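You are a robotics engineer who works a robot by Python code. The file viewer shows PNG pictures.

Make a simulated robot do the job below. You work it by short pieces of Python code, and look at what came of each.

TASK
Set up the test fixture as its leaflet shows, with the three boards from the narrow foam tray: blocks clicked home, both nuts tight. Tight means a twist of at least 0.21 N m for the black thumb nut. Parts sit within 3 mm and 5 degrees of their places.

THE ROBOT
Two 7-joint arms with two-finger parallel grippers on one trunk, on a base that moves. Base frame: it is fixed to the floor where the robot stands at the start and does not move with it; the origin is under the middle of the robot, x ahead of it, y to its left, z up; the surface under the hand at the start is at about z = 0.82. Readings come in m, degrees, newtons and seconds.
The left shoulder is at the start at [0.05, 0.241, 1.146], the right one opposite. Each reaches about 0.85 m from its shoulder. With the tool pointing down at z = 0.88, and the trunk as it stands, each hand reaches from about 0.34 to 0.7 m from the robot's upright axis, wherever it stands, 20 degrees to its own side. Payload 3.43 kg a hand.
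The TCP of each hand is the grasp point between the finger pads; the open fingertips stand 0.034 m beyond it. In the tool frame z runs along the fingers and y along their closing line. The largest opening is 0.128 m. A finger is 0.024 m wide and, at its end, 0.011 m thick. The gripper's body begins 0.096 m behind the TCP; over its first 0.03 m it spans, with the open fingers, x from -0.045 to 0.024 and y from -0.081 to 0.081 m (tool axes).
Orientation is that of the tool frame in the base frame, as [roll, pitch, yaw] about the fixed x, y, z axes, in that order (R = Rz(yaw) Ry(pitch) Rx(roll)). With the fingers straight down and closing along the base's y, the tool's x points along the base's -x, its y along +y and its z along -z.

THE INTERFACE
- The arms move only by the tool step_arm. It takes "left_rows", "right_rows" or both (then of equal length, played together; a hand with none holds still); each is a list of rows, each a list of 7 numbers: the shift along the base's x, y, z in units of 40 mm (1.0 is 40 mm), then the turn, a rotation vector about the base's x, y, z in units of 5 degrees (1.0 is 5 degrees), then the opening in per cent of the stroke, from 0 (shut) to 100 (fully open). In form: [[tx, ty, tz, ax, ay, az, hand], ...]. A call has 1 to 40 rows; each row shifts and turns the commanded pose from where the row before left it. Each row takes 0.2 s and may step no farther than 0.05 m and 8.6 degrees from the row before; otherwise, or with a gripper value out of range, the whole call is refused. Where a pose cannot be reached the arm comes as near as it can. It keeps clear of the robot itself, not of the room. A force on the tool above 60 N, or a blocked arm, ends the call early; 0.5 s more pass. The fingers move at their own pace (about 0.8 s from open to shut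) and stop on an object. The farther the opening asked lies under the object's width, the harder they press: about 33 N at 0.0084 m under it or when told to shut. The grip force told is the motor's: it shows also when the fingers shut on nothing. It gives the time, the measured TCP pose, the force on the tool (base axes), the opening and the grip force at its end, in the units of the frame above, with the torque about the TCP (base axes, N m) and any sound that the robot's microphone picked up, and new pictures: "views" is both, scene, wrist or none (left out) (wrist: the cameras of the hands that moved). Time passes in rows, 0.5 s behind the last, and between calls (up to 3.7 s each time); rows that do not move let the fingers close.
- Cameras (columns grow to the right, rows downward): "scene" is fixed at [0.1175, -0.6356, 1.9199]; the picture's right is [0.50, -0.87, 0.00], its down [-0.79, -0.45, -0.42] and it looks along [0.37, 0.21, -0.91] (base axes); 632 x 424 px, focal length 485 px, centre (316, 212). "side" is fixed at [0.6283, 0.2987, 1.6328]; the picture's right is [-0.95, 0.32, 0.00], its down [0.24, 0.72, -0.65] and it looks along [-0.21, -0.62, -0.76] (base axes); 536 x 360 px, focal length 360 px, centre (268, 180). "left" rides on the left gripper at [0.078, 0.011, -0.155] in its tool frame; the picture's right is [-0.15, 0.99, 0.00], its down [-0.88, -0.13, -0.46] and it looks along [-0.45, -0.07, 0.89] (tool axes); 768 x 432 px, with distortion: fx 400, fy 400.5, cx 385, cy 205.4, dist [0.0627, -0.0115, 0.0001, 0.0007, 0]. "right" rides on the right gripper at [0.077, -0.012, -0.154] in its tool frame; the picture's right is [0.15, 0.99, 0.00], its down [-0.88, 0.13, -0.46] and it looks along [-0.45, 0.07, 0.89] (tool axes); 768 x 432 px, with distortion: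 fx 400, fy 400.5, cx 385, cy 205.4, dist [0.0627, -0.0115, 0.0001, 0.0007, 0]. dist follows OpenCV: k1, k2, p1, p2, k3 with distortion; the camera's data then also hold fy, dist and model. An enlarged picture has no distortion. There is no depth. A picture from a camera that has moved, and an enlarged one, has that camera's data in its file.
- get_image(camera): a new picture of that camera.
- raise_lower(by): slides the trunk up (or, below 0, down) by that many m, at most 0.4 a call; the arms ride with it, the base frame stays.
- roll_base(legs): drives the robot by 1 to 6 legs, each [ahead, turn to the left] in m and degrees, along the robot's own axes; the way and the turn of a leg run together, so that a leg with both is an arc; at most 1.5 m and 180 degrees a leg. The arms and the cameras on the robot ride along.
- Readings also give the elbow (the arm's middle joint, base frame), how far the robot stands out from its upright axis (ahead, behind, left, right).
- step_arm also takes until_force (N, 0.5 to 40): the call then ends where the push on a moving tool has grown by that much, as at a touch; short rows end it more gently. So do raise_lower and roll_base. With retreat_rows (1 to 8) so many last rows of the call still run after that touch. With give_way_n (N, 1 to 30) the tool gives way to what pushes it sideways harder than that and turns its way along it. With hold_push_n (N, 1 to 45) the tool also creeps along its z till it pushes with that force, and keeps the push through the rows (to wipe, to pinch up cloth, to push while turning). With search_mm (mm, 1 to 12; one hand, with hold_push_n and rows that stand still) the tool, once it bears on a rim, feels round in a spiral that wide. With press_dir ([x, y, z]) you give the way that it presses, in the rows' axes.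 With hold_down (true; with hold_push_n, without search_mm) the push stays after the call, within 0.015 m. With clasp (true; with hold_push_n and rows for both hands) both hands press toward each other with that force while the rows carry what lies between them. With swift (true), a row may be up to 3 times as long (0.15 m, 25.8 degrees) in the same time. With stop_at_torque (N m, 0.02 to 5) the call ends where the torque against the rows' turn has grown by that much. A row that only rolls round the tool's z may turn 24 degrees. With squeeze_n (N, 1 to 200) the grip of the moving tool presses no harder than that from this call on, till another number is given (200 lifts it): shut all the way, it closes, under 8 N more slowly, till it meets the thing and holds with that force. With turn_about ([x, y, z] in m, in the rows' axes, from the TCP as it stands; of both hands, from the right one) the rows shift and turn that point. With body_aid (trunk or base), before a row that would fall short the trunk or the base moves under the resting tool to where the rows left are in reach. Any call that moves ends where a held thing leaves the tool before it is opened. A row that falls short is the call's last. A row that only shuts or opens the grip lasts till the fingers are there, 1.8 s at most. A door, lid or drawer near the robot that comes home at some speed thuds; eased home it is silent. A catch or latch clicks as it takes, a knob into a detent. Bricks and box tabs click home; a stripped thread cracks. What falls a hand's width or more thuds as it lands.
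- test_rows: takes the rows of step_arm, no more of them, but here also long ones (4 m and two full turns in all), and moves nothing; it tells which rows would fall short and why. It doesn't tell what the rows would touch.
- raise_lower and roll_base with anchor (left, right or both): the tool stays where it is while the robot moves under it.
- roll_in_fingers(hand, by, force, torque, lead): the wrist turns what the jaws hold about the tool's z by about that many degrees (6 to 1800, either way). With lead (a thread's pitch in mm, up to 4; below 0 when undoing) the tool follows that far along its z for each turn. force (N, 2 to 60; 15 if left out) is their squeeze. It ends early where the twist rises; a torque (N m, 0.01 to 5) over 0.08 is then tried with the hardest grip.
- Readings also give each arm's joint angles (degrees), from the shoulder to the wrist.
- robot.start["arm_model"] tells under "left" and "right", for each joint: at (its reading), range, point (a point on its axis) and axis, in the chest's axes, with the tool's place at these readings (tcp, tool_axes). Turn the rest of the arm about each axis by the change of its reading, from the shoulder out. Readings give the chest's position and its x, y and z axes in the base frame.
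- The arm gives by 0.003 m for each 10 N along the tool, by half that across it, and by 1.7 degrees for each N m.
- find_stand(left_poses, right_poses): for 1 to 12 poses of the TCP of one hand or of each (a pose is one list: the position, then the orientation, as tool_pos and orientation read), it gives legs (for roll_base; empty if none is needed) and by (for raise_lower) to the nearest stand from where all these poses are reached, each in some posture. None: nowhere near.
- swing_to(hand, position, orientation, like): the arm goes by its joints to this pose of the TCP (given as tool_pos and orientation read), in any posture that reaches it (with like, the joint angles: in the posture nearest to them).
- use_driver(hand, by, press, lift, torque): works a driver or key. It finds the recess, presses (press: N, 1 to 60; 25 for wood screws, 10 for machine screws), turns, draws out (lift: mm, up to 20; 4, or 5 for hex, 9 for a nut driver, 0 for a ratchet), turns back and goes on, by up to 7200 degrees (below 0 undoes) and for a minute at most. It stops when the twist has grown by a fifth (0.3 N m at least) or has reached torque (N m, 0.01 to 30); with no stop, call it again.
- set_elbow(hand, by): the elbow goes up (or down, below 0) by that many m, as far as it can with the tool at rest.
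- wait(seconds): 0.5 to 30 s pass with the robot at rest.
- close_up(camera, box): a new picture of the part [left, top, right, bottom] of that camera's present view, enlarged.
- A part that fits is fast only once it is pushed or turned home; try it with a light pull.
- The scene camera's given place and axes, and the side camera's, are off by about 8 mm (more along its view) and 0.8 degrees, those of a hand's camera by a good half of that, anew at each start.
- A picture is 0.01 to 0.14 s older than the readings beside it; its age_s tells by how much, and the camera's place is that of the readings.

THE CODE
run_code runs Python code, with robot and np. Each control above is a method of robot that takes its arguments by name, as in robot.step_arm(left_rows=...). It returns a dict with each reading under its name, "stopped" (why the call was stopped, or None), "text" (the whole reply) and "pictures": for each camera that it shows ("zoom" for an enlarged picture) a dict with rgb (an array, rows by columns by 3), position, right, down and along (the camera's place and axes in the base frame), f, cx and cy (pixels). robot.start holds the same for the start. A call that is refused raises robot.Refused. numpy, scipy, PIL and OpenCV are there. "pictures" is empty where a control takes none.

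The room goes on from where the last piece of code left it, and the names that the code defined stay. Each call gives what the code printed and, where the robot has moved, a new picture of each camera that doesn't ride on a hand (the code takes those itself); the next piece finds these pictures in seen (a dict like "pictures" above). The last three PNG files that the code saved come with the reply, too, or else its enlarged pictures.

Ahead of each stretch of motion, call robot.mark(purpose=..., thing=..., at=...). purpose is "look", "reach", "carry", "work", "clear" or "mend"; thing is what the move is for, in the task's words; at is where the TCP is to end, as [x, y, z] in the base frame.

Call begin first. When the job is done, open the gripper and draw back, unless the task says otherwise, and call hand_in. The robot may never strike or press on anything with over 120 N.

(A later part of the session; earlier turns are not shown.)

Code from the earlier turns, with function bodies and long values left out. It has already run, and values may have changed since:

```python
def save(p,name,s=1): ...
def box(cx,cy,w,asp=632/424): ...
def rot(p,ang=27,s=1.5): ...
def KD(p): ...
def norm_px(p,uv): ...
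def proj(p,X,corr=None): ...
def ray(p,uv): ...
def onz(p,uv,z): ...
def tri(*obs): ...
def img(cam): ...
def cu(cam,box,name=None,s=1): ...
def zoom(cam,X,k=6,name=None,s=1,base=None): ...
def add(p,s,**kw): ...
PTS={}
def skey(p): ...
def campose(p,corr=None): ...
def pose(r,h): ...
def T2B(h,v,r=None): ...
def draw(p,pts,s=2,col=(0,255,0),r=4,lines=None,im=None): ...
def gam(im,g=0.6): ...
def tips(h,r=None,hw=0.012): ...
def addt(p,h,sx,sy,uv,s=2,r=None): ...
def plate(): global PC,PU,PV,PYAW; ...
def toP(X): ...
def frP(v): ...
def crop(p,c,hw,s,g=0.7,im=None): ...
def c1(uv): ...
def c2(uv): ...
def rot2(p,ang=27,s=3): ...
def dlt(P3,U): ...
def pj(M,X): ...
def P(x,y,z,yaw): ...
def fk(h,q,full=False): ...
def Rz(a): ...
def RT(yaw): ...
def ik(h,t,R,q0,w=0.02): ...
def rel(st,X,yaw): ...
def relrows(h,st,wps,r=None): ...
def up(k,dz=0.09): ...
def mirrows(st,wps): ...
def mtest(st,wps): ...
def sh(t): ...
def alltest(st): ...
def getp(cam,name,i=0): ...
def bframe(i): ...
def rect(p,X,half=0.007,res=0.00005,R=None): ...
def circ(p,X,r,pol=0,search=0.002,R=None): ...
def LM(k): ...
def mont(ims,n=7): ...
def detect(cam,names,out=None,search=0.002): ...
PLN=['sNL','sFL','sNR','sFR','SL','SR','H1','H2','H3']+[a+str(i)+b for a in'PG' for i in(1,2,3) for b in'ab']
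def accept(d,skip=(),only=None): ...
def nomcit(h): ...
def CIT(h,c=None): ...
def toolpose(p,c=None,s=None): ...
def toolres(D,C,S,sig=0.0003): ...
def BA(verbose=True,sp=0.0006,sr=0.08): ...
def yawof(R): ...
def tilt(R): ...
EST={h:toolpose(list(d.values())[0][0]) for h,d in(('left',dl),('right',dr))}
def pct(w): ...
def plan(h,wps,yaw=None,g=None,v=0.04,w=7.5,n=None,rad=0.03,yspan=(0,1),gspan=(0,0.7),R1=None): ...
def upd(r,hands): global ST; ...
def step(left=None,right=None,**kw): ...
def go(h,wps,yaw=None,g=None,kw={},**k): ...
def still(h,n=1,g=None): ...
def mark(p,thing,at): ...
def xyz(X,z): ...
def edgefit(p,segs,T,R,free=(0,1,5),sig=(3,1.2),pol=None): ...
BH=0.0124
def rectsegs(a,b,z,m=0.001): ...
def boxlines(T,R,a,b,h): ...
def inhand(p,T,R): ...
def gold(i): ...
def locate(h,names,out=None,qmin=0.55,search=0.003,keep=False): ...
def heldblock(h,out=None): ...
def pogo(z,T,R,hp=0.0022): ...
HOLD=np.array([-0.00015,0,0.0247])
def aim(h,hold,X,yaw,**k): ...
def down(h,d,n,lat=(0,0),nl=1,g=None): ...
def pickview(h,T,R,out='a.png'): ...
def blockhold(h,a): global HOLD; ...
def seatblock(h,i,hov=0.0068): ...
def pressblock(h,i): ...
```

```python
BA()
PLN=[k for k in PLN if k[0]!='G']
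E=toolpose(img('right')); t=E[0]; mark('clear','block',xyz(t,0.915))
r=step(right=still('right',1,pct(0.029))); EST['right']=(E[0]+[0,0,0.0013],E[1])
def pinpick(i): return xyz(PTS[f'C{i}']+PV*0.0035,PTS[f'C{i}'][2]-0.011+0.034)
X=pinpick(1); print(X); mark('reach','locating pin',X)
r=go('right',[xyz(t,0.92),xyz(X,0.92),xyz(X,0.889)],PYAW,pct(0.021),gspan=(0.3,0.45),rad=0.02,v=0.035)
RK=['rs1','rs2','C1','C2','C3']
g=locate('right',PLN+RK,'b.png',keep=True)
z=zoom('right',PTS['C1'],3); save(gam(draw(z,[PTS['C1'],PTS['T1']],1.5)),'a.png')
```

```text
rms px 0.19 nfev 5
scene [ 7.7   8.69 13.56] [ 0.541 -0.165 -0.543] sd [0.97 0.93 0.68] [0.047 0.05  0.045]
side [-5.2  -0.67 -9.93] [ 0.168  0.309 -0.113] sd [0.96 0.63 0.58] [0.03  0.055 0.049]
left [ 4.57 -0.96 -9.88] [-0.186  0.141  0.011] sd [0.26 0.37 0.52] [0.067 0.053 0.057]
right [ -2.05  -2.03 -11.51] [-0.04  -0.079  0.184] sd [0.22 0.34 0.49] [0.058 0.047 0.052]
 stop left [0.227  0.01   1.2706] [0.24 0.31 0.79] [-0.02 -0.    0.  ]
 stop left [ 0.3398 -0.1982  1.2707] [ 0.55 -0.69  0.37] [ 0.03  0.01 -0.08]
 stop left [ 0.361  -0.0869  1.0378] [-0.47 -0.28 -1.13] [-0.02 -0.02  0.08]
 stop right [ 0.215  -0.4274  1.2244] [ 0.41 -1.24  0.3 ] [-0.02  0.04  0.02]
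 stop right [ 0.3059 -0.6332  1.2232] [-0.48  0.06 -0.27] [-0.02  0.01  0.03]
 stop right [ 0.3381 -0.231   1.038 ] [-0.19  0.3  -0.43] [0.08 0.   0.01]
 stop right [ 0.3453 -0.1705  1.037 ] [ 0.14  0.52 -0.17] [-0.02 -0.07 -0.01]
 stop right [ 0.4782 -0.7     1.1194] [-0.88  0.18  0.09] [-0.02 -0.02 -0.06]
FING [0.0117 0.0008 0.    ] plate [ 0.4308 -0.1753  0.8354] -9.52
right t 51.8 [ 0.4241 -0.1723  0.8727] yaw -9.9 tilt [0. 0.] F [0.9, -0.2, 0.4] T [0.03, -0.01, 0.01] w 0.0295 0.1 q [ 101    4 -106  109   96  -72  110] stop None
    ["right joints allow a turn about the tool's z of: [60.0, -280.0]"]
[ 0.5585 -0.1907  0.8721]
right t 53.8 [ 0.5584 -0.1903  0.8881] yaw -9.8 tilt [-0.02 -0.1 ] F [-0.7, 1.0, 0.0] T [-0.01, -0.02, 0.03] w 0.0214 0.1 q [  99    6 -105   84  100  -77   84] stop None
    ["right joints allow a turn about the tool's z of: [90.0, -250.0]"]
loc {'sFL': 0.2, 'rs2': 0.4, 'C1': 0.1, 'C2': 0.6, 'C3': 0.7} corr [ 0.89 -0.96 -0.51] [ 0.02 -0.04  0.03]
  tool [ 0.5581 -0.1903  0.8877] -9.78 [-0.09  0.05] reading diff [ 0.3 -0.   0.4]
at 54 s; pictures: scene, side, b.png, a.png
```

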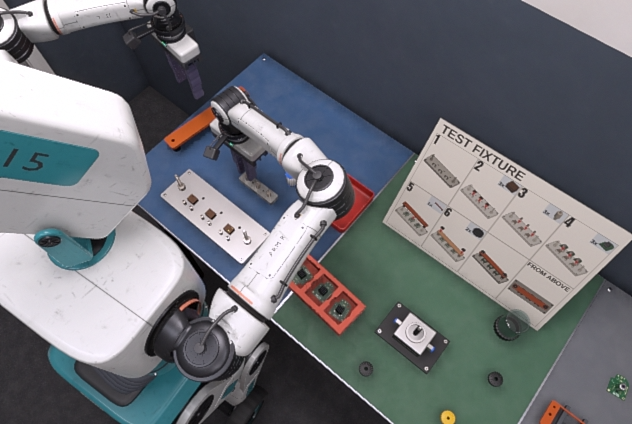

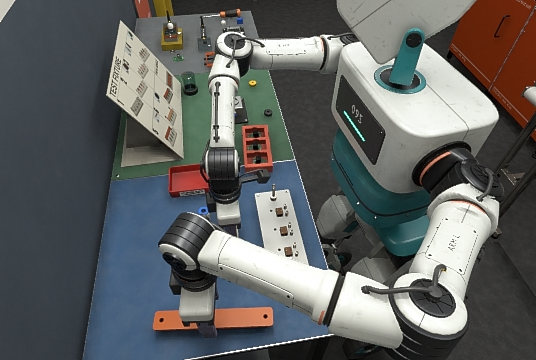

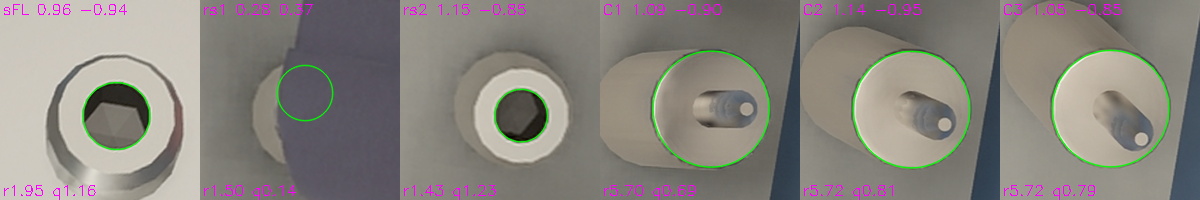

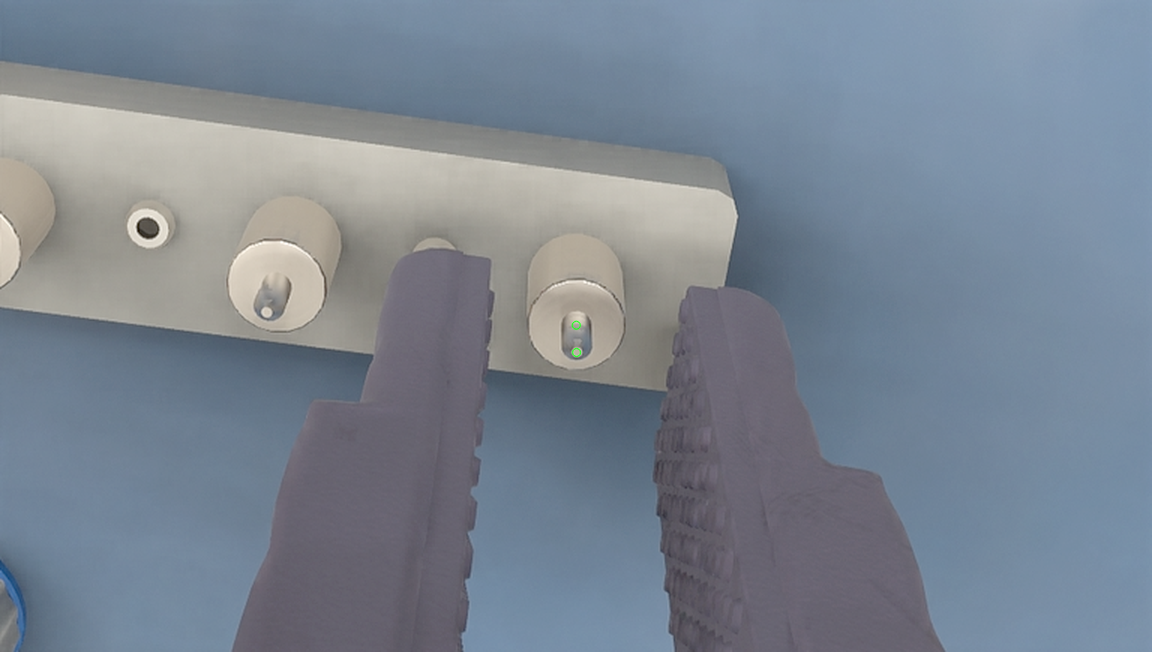

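```python
r=go('right',[X+[0,0,0.0005]],PYAW,n=3)
r=step(right=still('right',1,0))
def heldpin(h,zt=None,out='a.png'):
    t,R=EST[h]; X=t+R@HOLD
    z=zoom(h,X,5); Xn,rr,q,im=circ(z,X,0.0058,0,0.002); a=R.T@(Xn-t)
    Xt,rt,qt,im2=circ(z,Xn+[0,0,0.008],0.0006,1,0.0012)
    print('pin in hand',(a*1e3).round(2),'r',round(rr*1e3,2),round(q,2),'tip off',((Xt-Xn)*1e3).round(2),round(qt,2),'plate',(toP(Xn)*1e3).round(2))
    th=np.linspace(0,2*np.pi,40); c=np.c_[np.cos(th),np.sin(th),0*th]*0.006
    if out: save(gam(draw(z,[Xt],1,lines=[Xn+c,Xn+c-[0,0,0.016]])),out)
    return a
g=locate('right',PLN+['rs2','C2','C3'])
HOLD=EST['right'][1].T@(PTS['C1']-EST['right'][0]); print(HOLD*1e3); HOLD=heldpin('right')
```

```text
right t 54.7 [ 0.5605 -0.1906  0.8723] yaw -9.4 tilt [0. 0.] F [-0.1, -1.3, 0.5] T [0.0, 0.01, -0.02] w 0.0214 0.0 q [  97    6 -106   84   99  -76   83] stop None
    ["right joints allow a turn about the tool's z of: [90.0, -250.0]"]
right t 55.5 [ 0.5574 -0.191   0.8735] yaw -9.4 tilt [0. 0.] F [-0.3, 0.2, -0.2] T [0.0, -0.04, -0.01] w 0.0104 32.8 q [  97    6 -106   84   99  -76   83] stop None
    ["right joints allow a turn about the tool's z of: [90.0, -250.0]"]
loc {'sFL': 0.1, 'rs2': 0.5, 'C2': 0.5, 'C3': 0.7} corr [-0.02 -0.47 -0.29] [ 0.02 -0.03  0.02]
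  tool [ 0.5583 -0.1907  0.8733] -9.33 [ 0.02 -0.02] reading diff [-0.9 -0.3  0.2]
[ 3.3551  0.0734 24.181 ]
pin in hand [ 2.92 -0.03 24.18] r 5.75 0.5 tip off [0.13 0.19 8.  ] 0.71 plate [125.41   5.9   13.74]
at 56 s; pictures: scene, side, a.png
```

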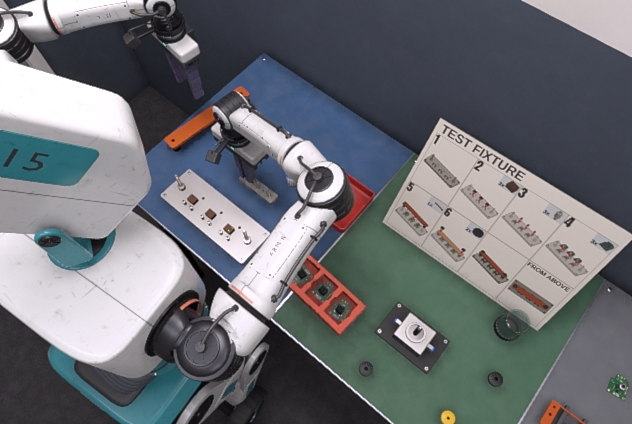

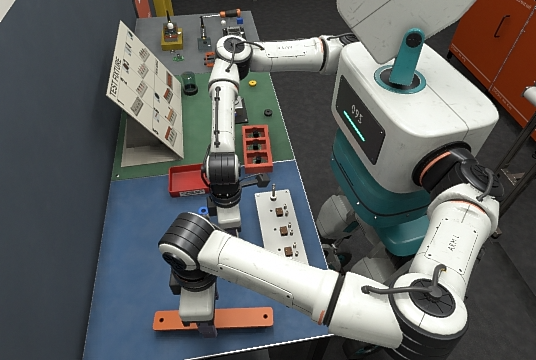

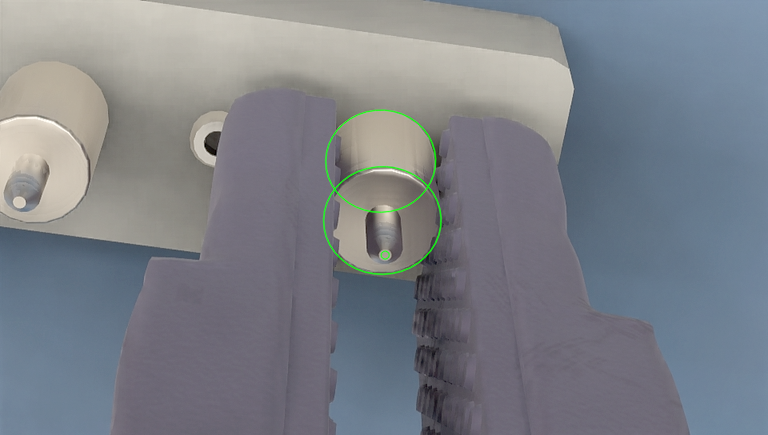

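```python
def pincarry(i,hov=0.0165):
    global HOLD
    Xs=PTS[f'H{i}']+[0,0,0.016]-RT(PYAW)@HOLD; mark('carry','locating pin',Xs); t=EST['right'][0]
    r=go('right',[xyz(t,0.912),xyz(Xs,0.908),Xs+[0,0,hov]],PYAW,rad=0.016,v=0.025,yspan=(0.25,0.8))
    g=locate('right',PLN); HOLD=heldpin('right')
    t,R=EST['right']; T=t+R@HOLD; ims=[]
    for cam,c in(('scene',(316,212)),('side',(268,180))):
        z=zoom(cam,T-[0,0,0.018],6); im=draw(z,[PTS[f'H{i}']]+[T-[0,0,0.016+d] for d in(0,0.005,0.01)],5,r=2); ims.append(crop(z,c,55,5,im=im))
    save(np.hstack(ims),'b.png')
pincarry(1)
```

```text
right t 57.8 [ 0.454  -0.1264  0.8927] yaw -9.8 tilt [ 0.1  -0.02] F [0.2, -0.4, 0.6] T [0.05, 0.02, 0.01] w 0.0104 33.0 q [ 101   -3 -103   96  100  -75  104] stop None
    ["right joints allow a turn about the tool's z of: [70.0, -270.0]"]
loc {'sNL': 0.1, 'sFL': 0.2, 'sFR': 0.1, 'SL': 0.7, 'H2': 0.8, 'H3': 0.2, 'P1a': 0.4, 'P1b': 0.3, 'P2a': 0.2, 'P2b': 0.2, 'P3a': 0.1, 'P3b': 0.3} corr [0.82 0.61 0.81] [ 0.08  0.18 -0.25]
  tool [ 0.4553 -0.1271  0.8922] -9.46 [-0.07 -0.05] reading diff [-1.3  0.7  0.5]
pin in hand [ 2.86  0.08 24.18] r 5.78 0.48 tip off [0.04 0.01 8.  ] 0.86 plate [13.31 51.65 32.62]
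at 58 s; pictures: scene, side, a.png, b.png
```

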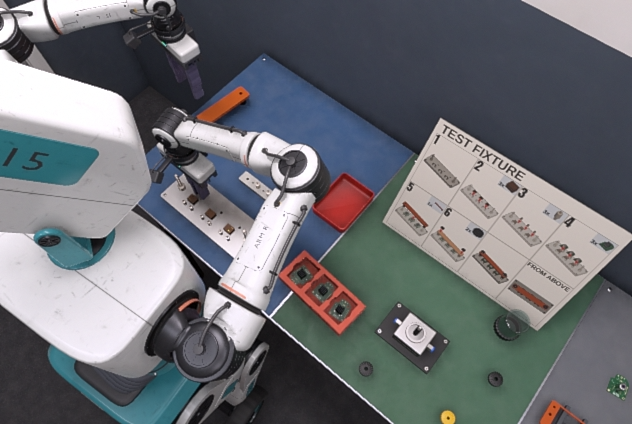

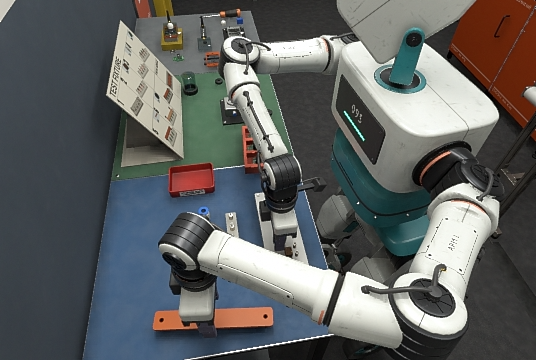

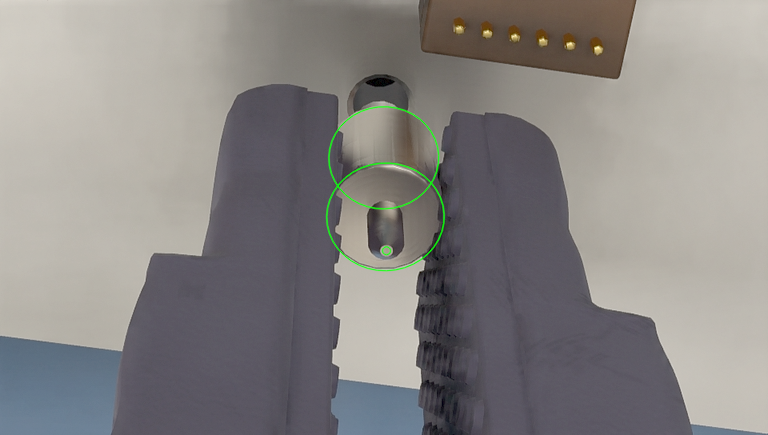

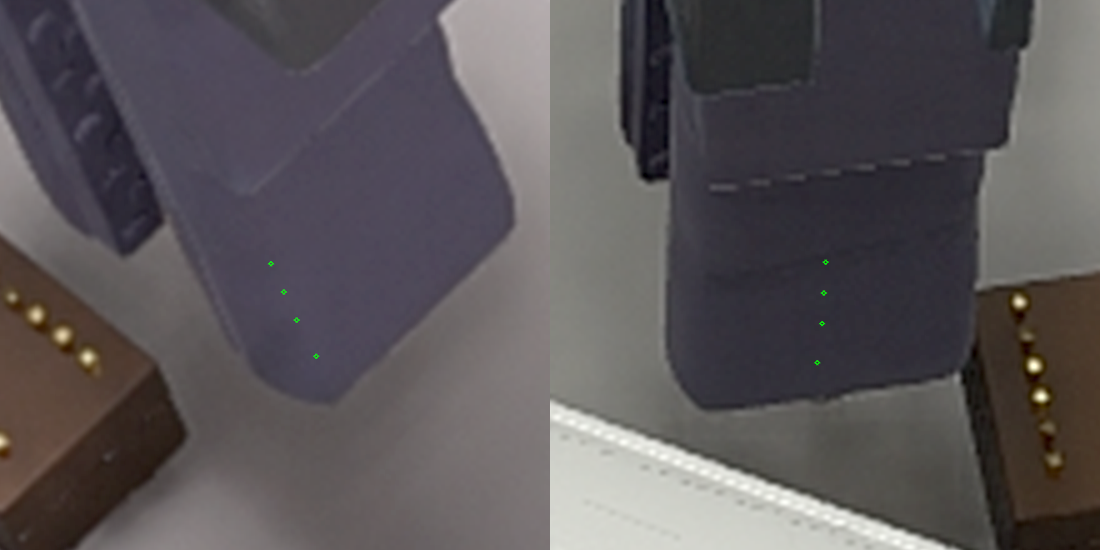

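```python
def pinzoom(i,out='a.png'):
    t,R=EST['right']; T=t+R@HOLD; z=zoom('right',T-[0,0,0.012],6)
    th=np.linspace(0,2*np.pi,40); c=np.c_[np.cos(th),np.sin(th),0*th]
    im=draw(z,[T+[0,0,.008]],3,lines=[T+c*.006-[0,0,.0003],T+c*.006-[0,0,0.016],T+c*.0031-[0,0,0.024],PTS[f'H{i}']+c*.0039])
    save(np.hstack([crop(z,(384,216),140,3,g=0.8),crop(z,(384,216),140,3,g=0.8,im=im)]),out)
pinzoom(1)
```

```text
at 58 s; pictures: a.png
```

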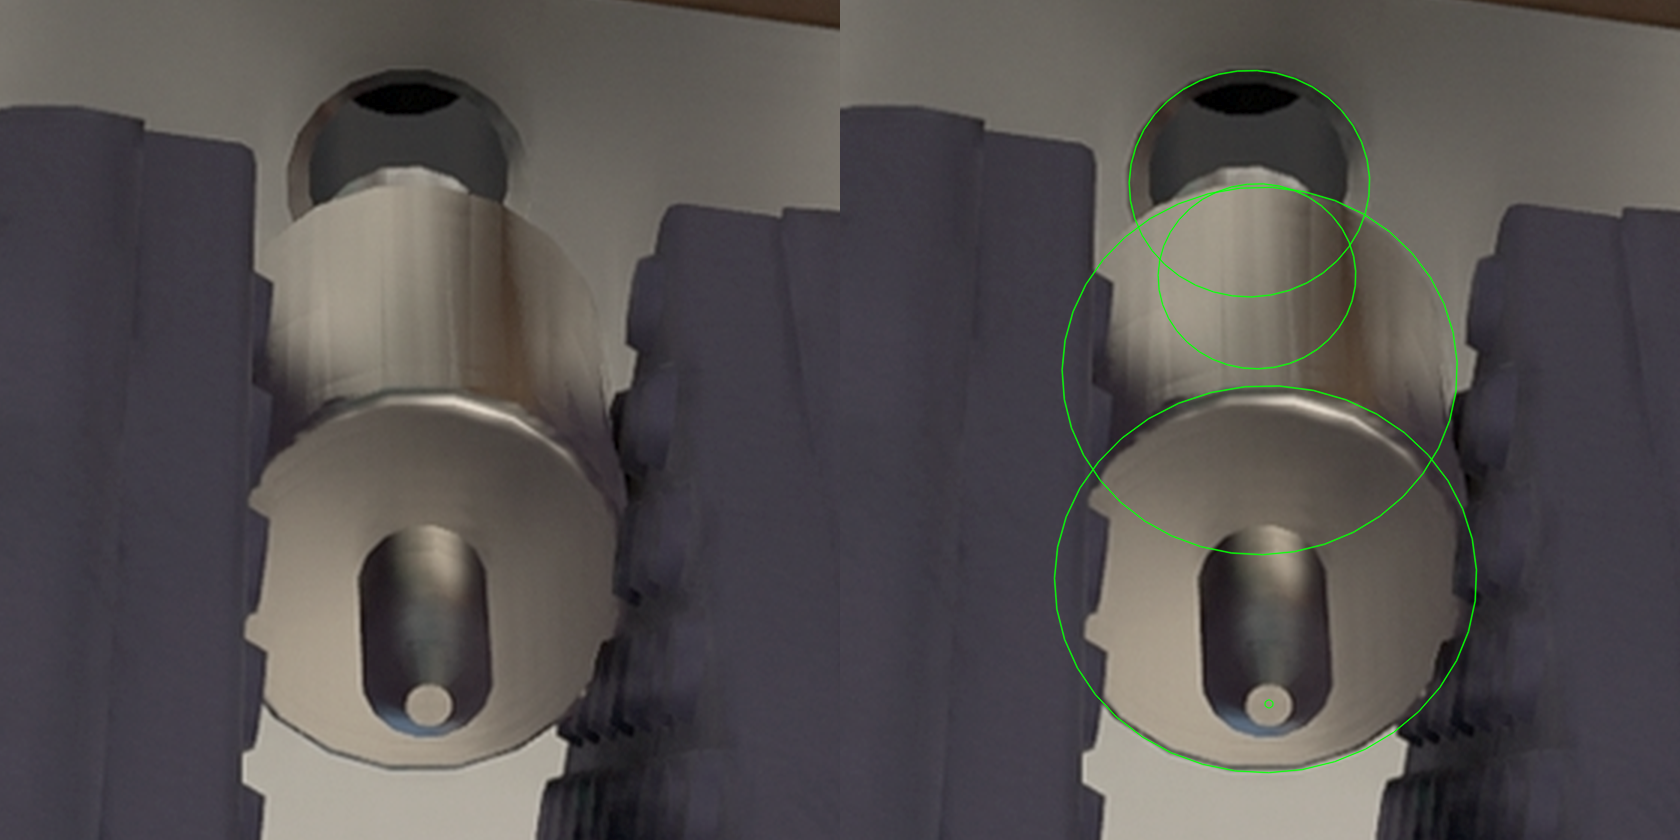

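```python
def pinseat(i):
    t,R=EST['right']; T=t+R@(HOLD+[0,0,0.016]); e=PTS[f'H{i}']-(T+R@[0,0,0.008]); print('err',e*1e3)
    mark('carry','locating pin',t+PTS[f'H{i}']-T)
    r=step(right=down('right',T[2]-PC[2]+0.003,9,e[:2],2),until_force=9)
    g=locate('right',PLN); heldpin('right')
pinseat(1)
```

```text
err [ 0.1952 -0.1352 -8.6235]
right t 59.8 [ 0.4546 -0.1282  0.8752] yaw -9.8 tilt [ 0.2  -0.03] F [-0.3, -1.0, 7.7] T [-0.01, 0.04, 0.04] w 0.0104 32.7 q [  99   -3 -105   96   98  -74  104] stop None
    ["right joints allow a turn about the tool's z of: [70.0, -270.0]"]
loc {'sNL': 0.2, 'sFL': 0.1, 'sFR': 0.1, 'SL': 0.8, 'H2': 0.1, 'H3': 0.3, 'P1a': 0.3, 'P1b': 0.2, 'P2a': 0.4, 'P2b': 0.4, 'P3a': 0.1, 'P3b': 0.2} corr [ 0.91 -0.19  0.48] [ 0.09 -0.02  0.04]
  tool [ 0.4557 -0.1273  0.8753] -9.86 [-0.01 -0.05] reading diff [-1.1 -0.9 -0.1]
pin in hand [ 2.95 -0.02 24.18] r 5.7 0.53 tip off [0.12 0.07 8.  ] 0.87 plate [13.63 51.47 15.75]
at 60 s; pictures: scene, side, a.png
```

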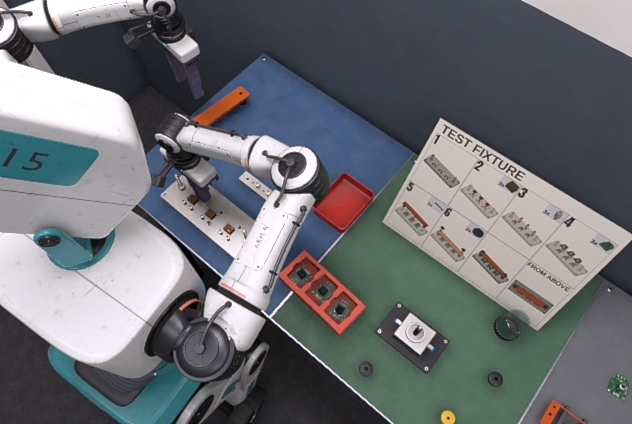

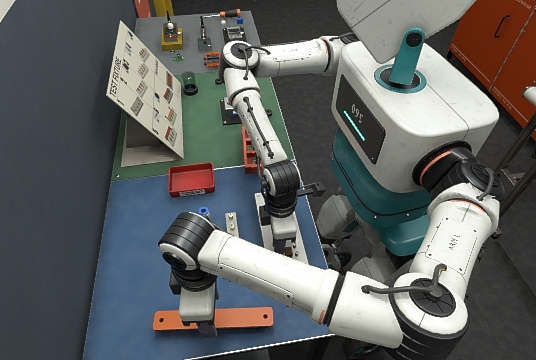

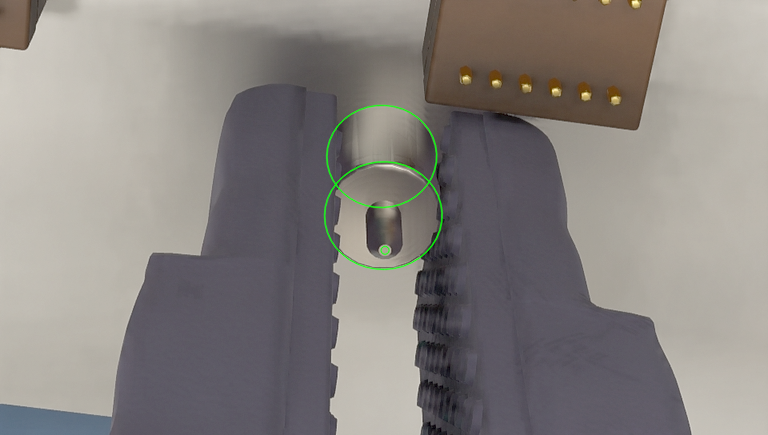

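```python
def release(h,w,thing,up=0.0028):
    E=EST[h]; mark('clear',thing,E[0]+[0,0,0.035])
    r=step(**{h:down(h,-up,1,g=pct(w))+still(h,2,pct(w))}); EST[h]=E
    assert r[h+'_width']>w-0.004
def pinfetch(i):
    global HOLD
    X=pinpick(i); t=EST['right'][0]; mark('reach','locating pin',X)
    r=go('right',[xyz(t,0.912),xyz(X,0.912),xyz(X,0.889)],PYAW,rad=0.015,v=0.035)
    rest=['rs1','rs2']+[f'C{j}' for j in range(i+1,4)]
    g=locate('right',PLN+rest+[f'C{i}'],'c.png')
    assert f'C{i}' in g and np.linalg.norm(proj(g[f'C{i}'][0],PTS[f'C{i}'])-g[f'C{i}'][1])<5 and np.linalg.norm((EST['right'][0]-X)[:2])<0.003
    r=go('right',[X+[0,0,0.0005]],PYAW,n=3)
    r=step(right=still('right',1,0))
    g=locate('right',PLN+rest)
    HOLD=EST['right'][1].T@(PTS[f'C{i}']-EST['right'][0]); print(HOLD*1e3); HOLD=heldpin('right',out=None)
release('right',0.021,'locating pin'); pinfetch(2); pincarry(2,0.015); pinzoom(2,'b.png')
```

```text
right t 60.5 [ 0.4547 -0.1282  0.8749] yaw -9.8 tilt [ 0.08 -0.12] F [0.1, -0.3, 0.3] T [-0.02, 0.01, 0.01] w 0.0206 0.2 q [ 100   -4 -106   96   99  -73  104] stop None
    ["right joints allow a turn about the tool's z of: [70.0, -270.0]"]
right t 62.5 [ 0.5518 -0.2272  0.8885] yaw -9.3 tilt [ 0.08 -0.11] F [-0.3, 0.2, 0.0] T [0.0, 0.03, -0.02] w 0.0206 0.1 q [ 100   12 -106   91  100  -76   83] stop None
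    ["right joints allow a turn about the tool's z of: [90.0, -250.0]"]
loc {'sFL': 0.2, 'C3': 0.4, 'C2': 0.8} corr [ 0.18 -0.24 -0.69] [0.02 0.01 0.07]
  tool [ 0.5524 -0.2272  0.8897] -9.38 [ 0.05 -0.13] reading diff [-0.6  0.  -1.2]
right t 63.3 [ 0.5497 -0.2258  0.871 ] yaw -9.3 tilt [ 0.08 -0.11] F [-0.1, 0.0, -1.0] T [-0.02, -0.04, 0.0] w 0.0206 0.0 q [  98   12 -107   91   98  -75   84] stop None
    ["right joints allow a turn about the tool's z of: [90.0, -250.0]"]
right t 64.1 [ 0.5497 -0.2258  0.8709] yaw -9.3 tilt [ 0.18 -0.13] F [0.7, -0.4, -0.3] T [0.04, 0.0, -0.01] w 0.0105 33.6 q [  98   12 -107   91   98  -75   84] stop None
    ["right joints allow a turn about the tool's z of: [90.0, -250.0]"]
loc {'rs2': 0.5, 'C3': 0.5} corr [-0.22 -0.34 -0.55] [ 0.02  0.01 -0.02]
  tool [ 0.5517 -0.2255  0.871 ] -9.27 [ 0.19 -0.17] reading diff [-2.  -0.3 -0.1]
[ 2.6598 -0.4313 21.9063]
pin in hand [ 2.61 -0.14 21.91] r 5.75 0.52 tip off [0.09 0.05 8.  ] 0.79 plate [124.98 -29.66  13.74]
right t 66.4 [ 0.4449 -0.1879  0.8892] yaw -9.8 tilt [-0.3   0.05] F [-0.3, 0.1, 0.2] T [-0.02, 0.01, 0.03] w 0.0105 33.1 q [ 103    8 -106  108   98  -73  105] stop None
    ["right joints allow a turn about the tool's z of: [70.0, -270.0]"]
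loc {'sNL': 0.2, 'sFL': 0.2, 'sNR': 0.1, 'sFR': 0.1, 'SL': 0.1, 'SR': 0.6, 'H3': 0.2, 'P1a': 0.2, 'P1b': 0.1, 'P2a': 0.3, 'P2b': 0.2, 'P3a': 0.1, 'P3b': 0.3} corr [ 0.68  0.23 -1.2 ] [-0.03  0.02 -0.  ]
  tool [ 0.4449 -0.188   0.8888] -9.85 [-0.32  0.  ] reading diff [-0.   0.1  0.4]
pin in hand [ 2.41 -0.15 21.9 ] r 5.7 0.45 tip off [-0.05  0.06  8.  ] 0.82 plate [ 13.48 -10.26  31.55]
at 66 s; pictures: scene, side, c.png, a.png, b.png
```

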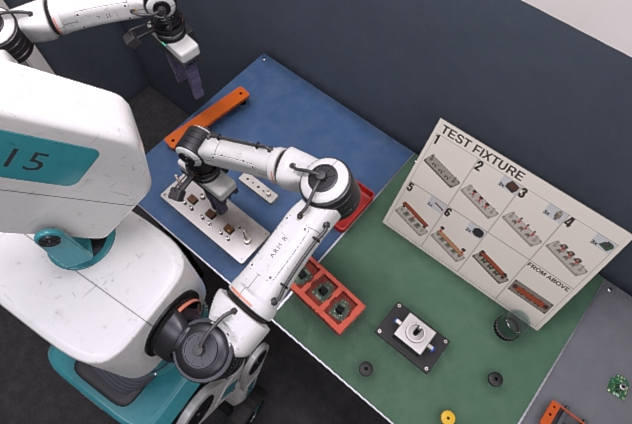

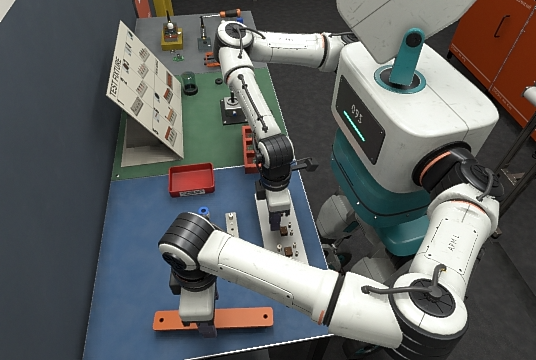

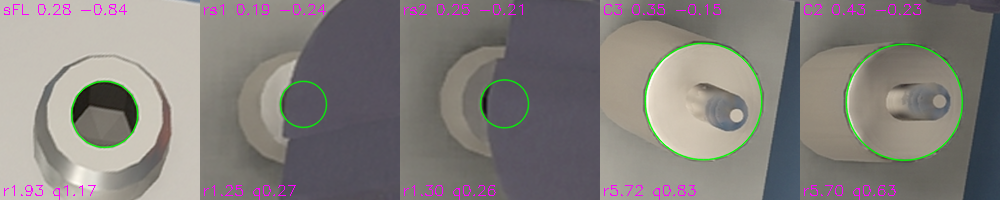

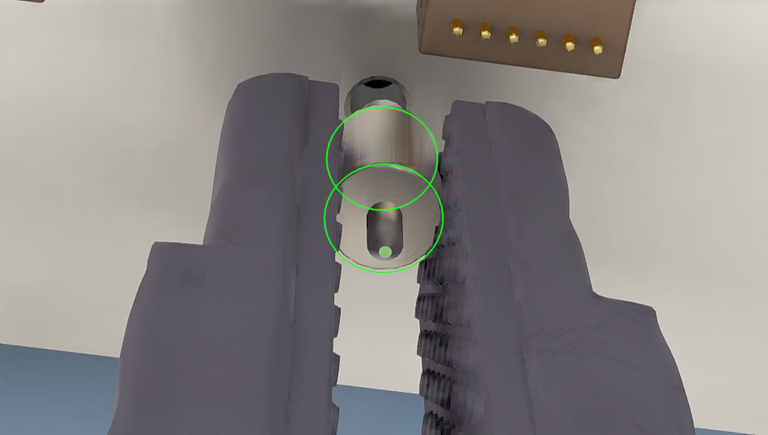

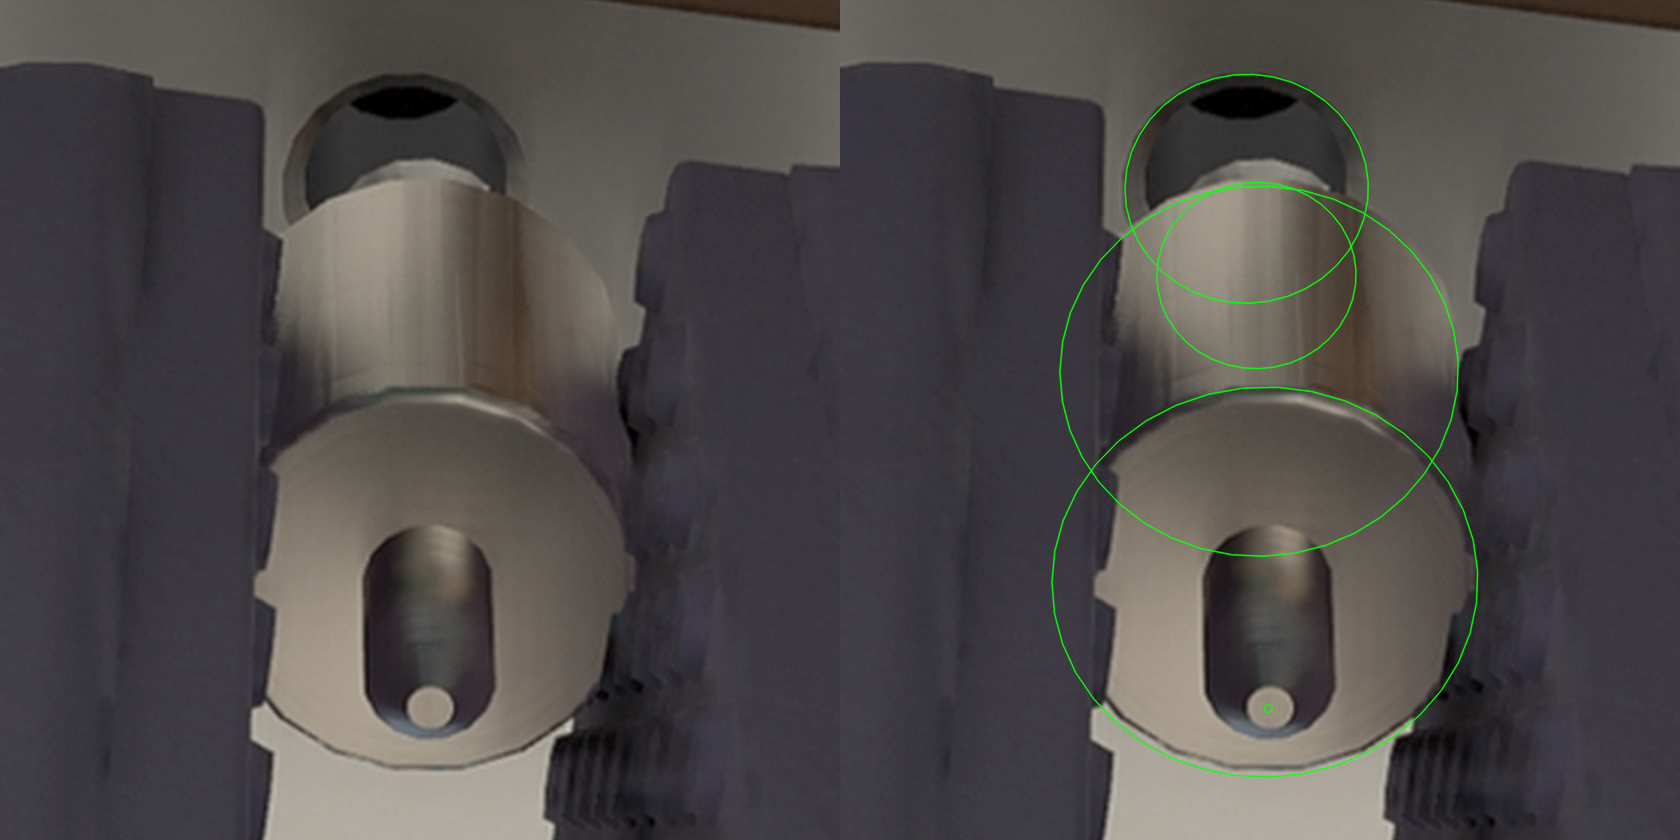

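```python
HOLD[1]=0; HOLD[0]+=0.0001
pinseat(2)
```

```text
err [ 0.1923 -0.4028 -7.5301]
right t 68.5 [ 0.4438 -0.1888  0.8736] yaw -9.8 tilt [0.23 0.16] F [-0.6, -1.5, 7.8] T [-0.12, -0.01, -0.02] w 0.0105 32.8 q [ 101    7 -107  109   96  -72  106] stop None
    ["right joints allow a turn about the tool's z of: [80.0, -270.0]"]
loc {'sNL': 0.2, 'sFL': 0.5, 'sNR': 0.2, 'sFR': 0.1, 'SL': 0.4, 'SR': 0.4, 'H3': 0.2, 'P1a': 0.0, 'P1b': 0.2, 'P2a': 0.2, 'P2b': 0.3, 'P3a': 0.1, 'P3b': 0.3} corr [ 1.51 -0.05 -0.51] [ 0.46 -0.2  -0.05]
  tool [ 0.4454 -0.1885  0.8733] -9.87 [-0.27 -0.05] reading diff [-1.6 -0.3  0.3]
pin in hand [ 2.61 -0.11 21.91] r 5.68 0.45 tip off [0.15 0.   8.  ] 0.86 plate [ 13.85 -10.72  16.08]
at 68 s; pictures: scene, side, a.png
```

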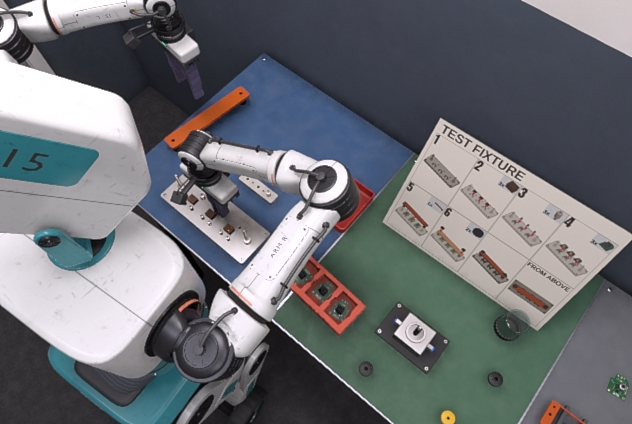

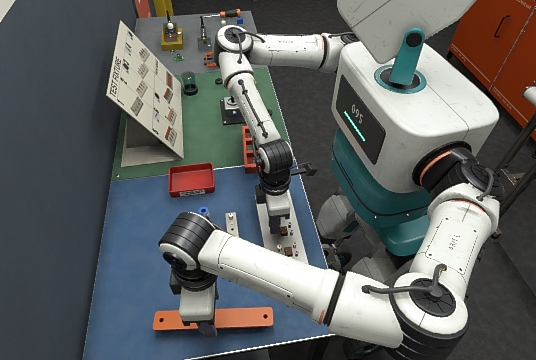

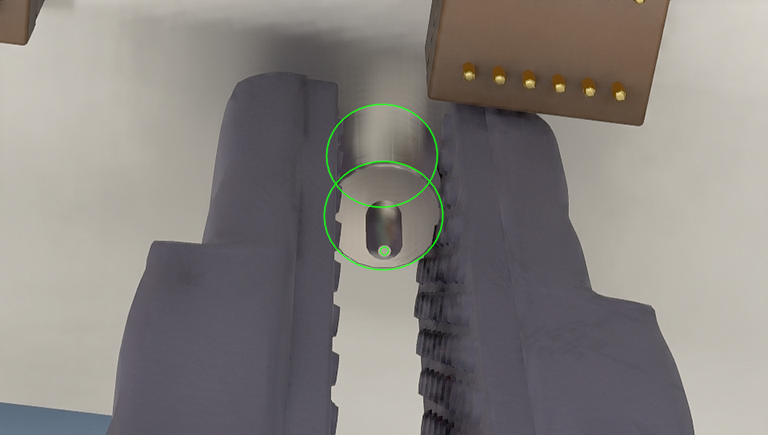

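```python
def pinpick(i): return xyz(PTS[f'C{i}']+PV*0.004,PTS[f'C{i}'][2]-0.0105+0.034)
release('right',0.021,'locating pin'); pinfetch(3); pincarry(3,0.015); pinzoom(3,'b.png')
```

```text
right t 69.1 [ 0.4461 -0.1878  0.8723] yaw -9.8 tilt [0.12 0.08] F [-1.1, 0.1, 0.7] T [-0.02, 0.03, 0.02] w 0.0204 0.1 q [ 101    7 -107  108   96  -72  106] stop None
    ["right joints allow a turn about the tool's z of: [80.0, -270.0]"]
right t 71.2 [ 0.5465 -0.2626  0.8892] yaw -9.3 tilt [-0.15  0.33] F [0.1, 0.3, 0.0] T [-0.02, 0.01, -0.02] w 0.0204 0.1 q [ 100   19 -106   97   99  -76   82] stop None
    ["right joints allow a turn about the tool's z of: [90.0, -250.0]"]
loc {'rs1': 0.2, 'C3': 0.2} corr [-0.01 -0.33 -1.34] [ 0.01  0.02 -0.  ]
  tool [ 0.5471 -0.2624  0.8888] -9.21 [-0.1   0.31] reading diff [-0.6 -0.2  0.4]
right t 72.1 [ 0.5478 -0.2616  0.8735] yaw -9.9 tilt [ 0.1  -0.02] F [-0.7, 1.0, -0.1] T [-0.02, 0.01, -0.04] w 0.0204 0.0 q [  99   18 -108   96   97  -75   83] stop None
    ["right joints allow a turn about the tool's z of: [90.0, -250.0]"]
right t 72.9 [ 0.5479 -0.2616  0.8735] yaw -9.9 tilt [0.12 0.08] F [0.0, -0.8, -0.4] T [-0.02, 0.03, -0.02] w 0.0106 32.6 q [  99   18 -108   96   97  -75   83] stop None
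    ["right joints allow a turn about the tool's z of: [90.0, -250.0]"]
loc {'rs1': 0.0} corr [ 0.02 -0.44 -0.03] [ 0.  0. -0.]
  tool [ 0.5485 -0.2612  0.8718] -9.86 [0.07 0.04] reading diff [-0.6 -0.4  1.7]
[ 5.1963 -0.7391 22.7443]
pin in hand [ 5.28 -0.16 22.74] r 5.7 0.54 tip off [0.05 0.   8.  ] 0.68 plate [124.98 -65.39  13.7 ]
right t 75.1 [ 0.4349 -0.2494  0.8916] yaw -9.3 tilt [ 0.38 -0.16] F [1.1, 0.1, -0.1] T [0.01, 0.02, 0.02] w 0.0106 32.7 q [ 104   19 -107  119   95  -73  104] stop None
    ["right joints allow a turn about the tool's z of: [70.0, -270.0]"]
loc {'sFL': 0.3, 'sNR': 0.2, 'sFR': 0.1, 'SR': 0.4, 'P1a': 0.0, 'P1b': 0.1, 'P2a': 0.3, 'P2b': 0.2, 'P3a': 0.3, 'P3b': 0.0} corr [0.17 0.07 0.07] [-0.01  0.02 -0.02]
  tool [ 0.4354 -0.2491  0.8899] -9.36 [ 0.18 -0.26] reading diff [-0.5 -0.3  1.7]
pin in hand [ 5.11 -0.15 22.75] r 5.7 0.41 tip off [-0.15  0.07  8.  ] 0.77 plate [ 11.74 -72.25  31.78]
at 75 s; pictures: scene, side, c.png, a.png, b.png
```

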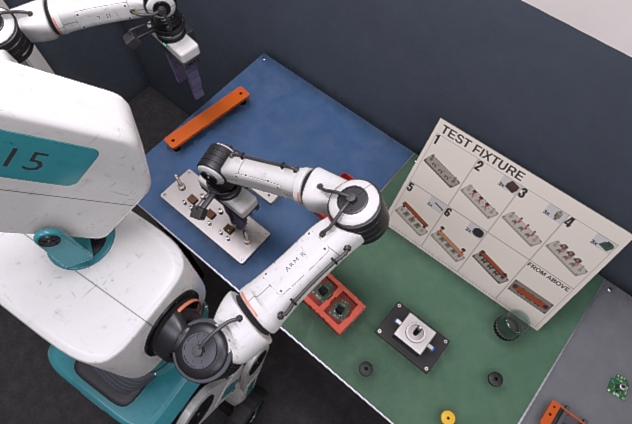

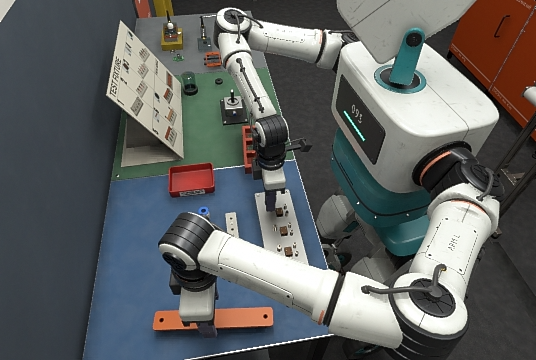

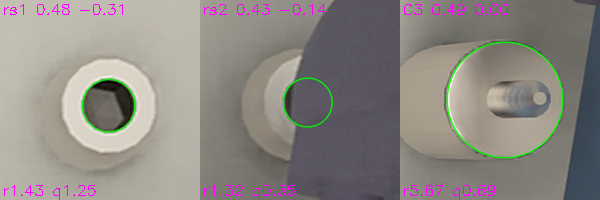

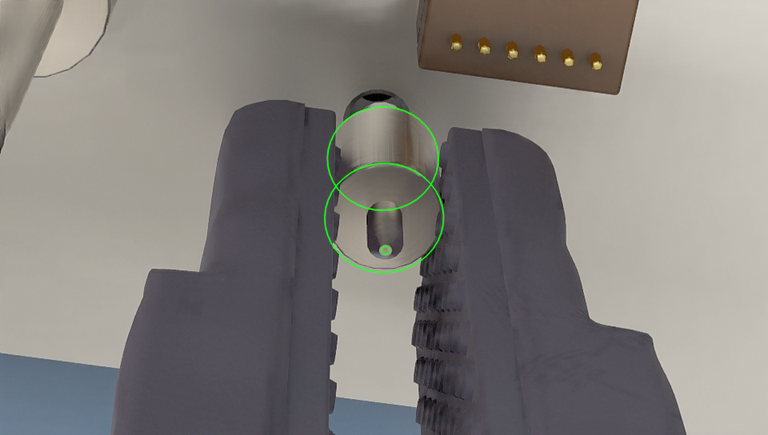

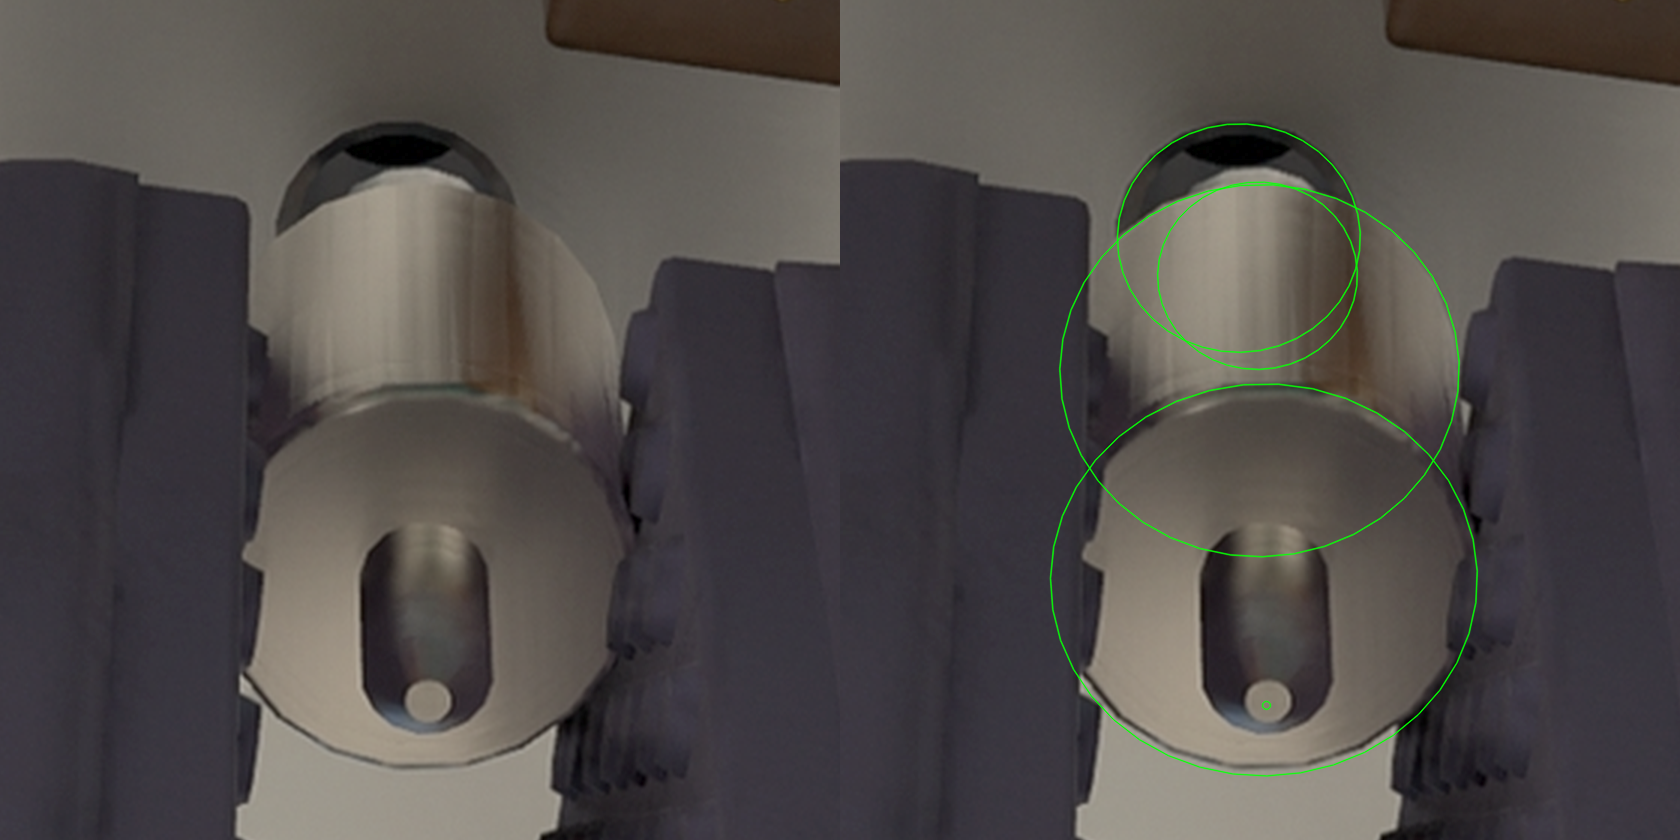

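```python
HOLD[1]=-0.00005; HOLD[0]+=0.0001
t,R=EST['right']; T=t+R@(HOLD+[0,0,0.026]); e=PTS['H3']-T
r=step(right=down('right',0.004,2,e[:2],2))
g=locate('right',PLN); t,R=EST['right']; T=t+R@(HOLD+[0,0,0.026]); e=PTS['H3']-T; print(e*1e3)
if np.hypot(*e[:2])<0.001: pinseat(3)
else: pinzoom(3)
```

```text
right t 75.8 [ 0.4378 -0.2504  0.8867] yaw -9.3 tilt [ 0.28 -0.15] F [-0.3, -0.4, 0.4] T [-0.01, 0.02, -0.04] w 0.0106 33.1 q [ 103   19 -108  119   95  -73  104] stop None
    ["right joints allow a turn about the tool's z of: [70.0, -270.0]"]
loc {'sFL': 0.2, 'sNR': 0.2, 'sFR': 0.1, 'SR': 0.1, 'P1a': 0.2, 'P1b': 0.2, 'P2a': 0.2, 'P2b': 0.1, 'P3a': 0.2, 'P3b': 0.2} corr [ 0.07 -0.46  0.36] [0.01 0.04 0.11]
  tool [ 0.4376 -0.25    0.8864] -9.37 [ 0.14 -0.28] reading diff [ 0.2 -0.4  0.3]
[-0.358   0.3806 -2.266 ]
err [-0.3532  0.3709 -4.266 ]
right t 78.3 [ 0.4374 -0.2502  0.8761] yaw -9.3 tilt [-0.03 -0.2 ] F [-1.1, 0.4, 0.4] T [0.05, 0.04, 0.0] w 0.0106 33.1 q [ 102   19 -108  118   93  -72  104] stop stopped in row 9 (right hand): the force on the tool changed by as much as was asked; the commanded pose now lies on the row's line, as far along as the tool got
    ["right joints allow a turn about the tool's z of: [70.0, -270.0]", "stopped in row 9 (right hand): the force on the tool changed by as much as was asked; the commanded pose now lies on the row's line, as far along as the tool got"]
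loc {'sFL': 0.1, 'sNR': 0.1, 'sFR': 0.2, 'SR': 0.1, 'P1b': 0.3, 'P2a': 0.2, 'P2b': 0.2, 'P3a': 0.3, 'P3b': 0.2} corr [ 0.26 -0.95  0.96] [0.02 0.02 0.05]
  tool [ 0.4373 -0.2495  0.8753] -9.32 [-0.07 -0.18] reading diff [ 0.1 -0.7  0.8]
pin in hand [ 5.1  -0.17 22.75] r 5.7 0.42 tip off [-0.1   0.06  8.  ] 0.79 plate [ 13.53 -72.38  17.15]
at 78 s; pictures: scene, side, a.png
```

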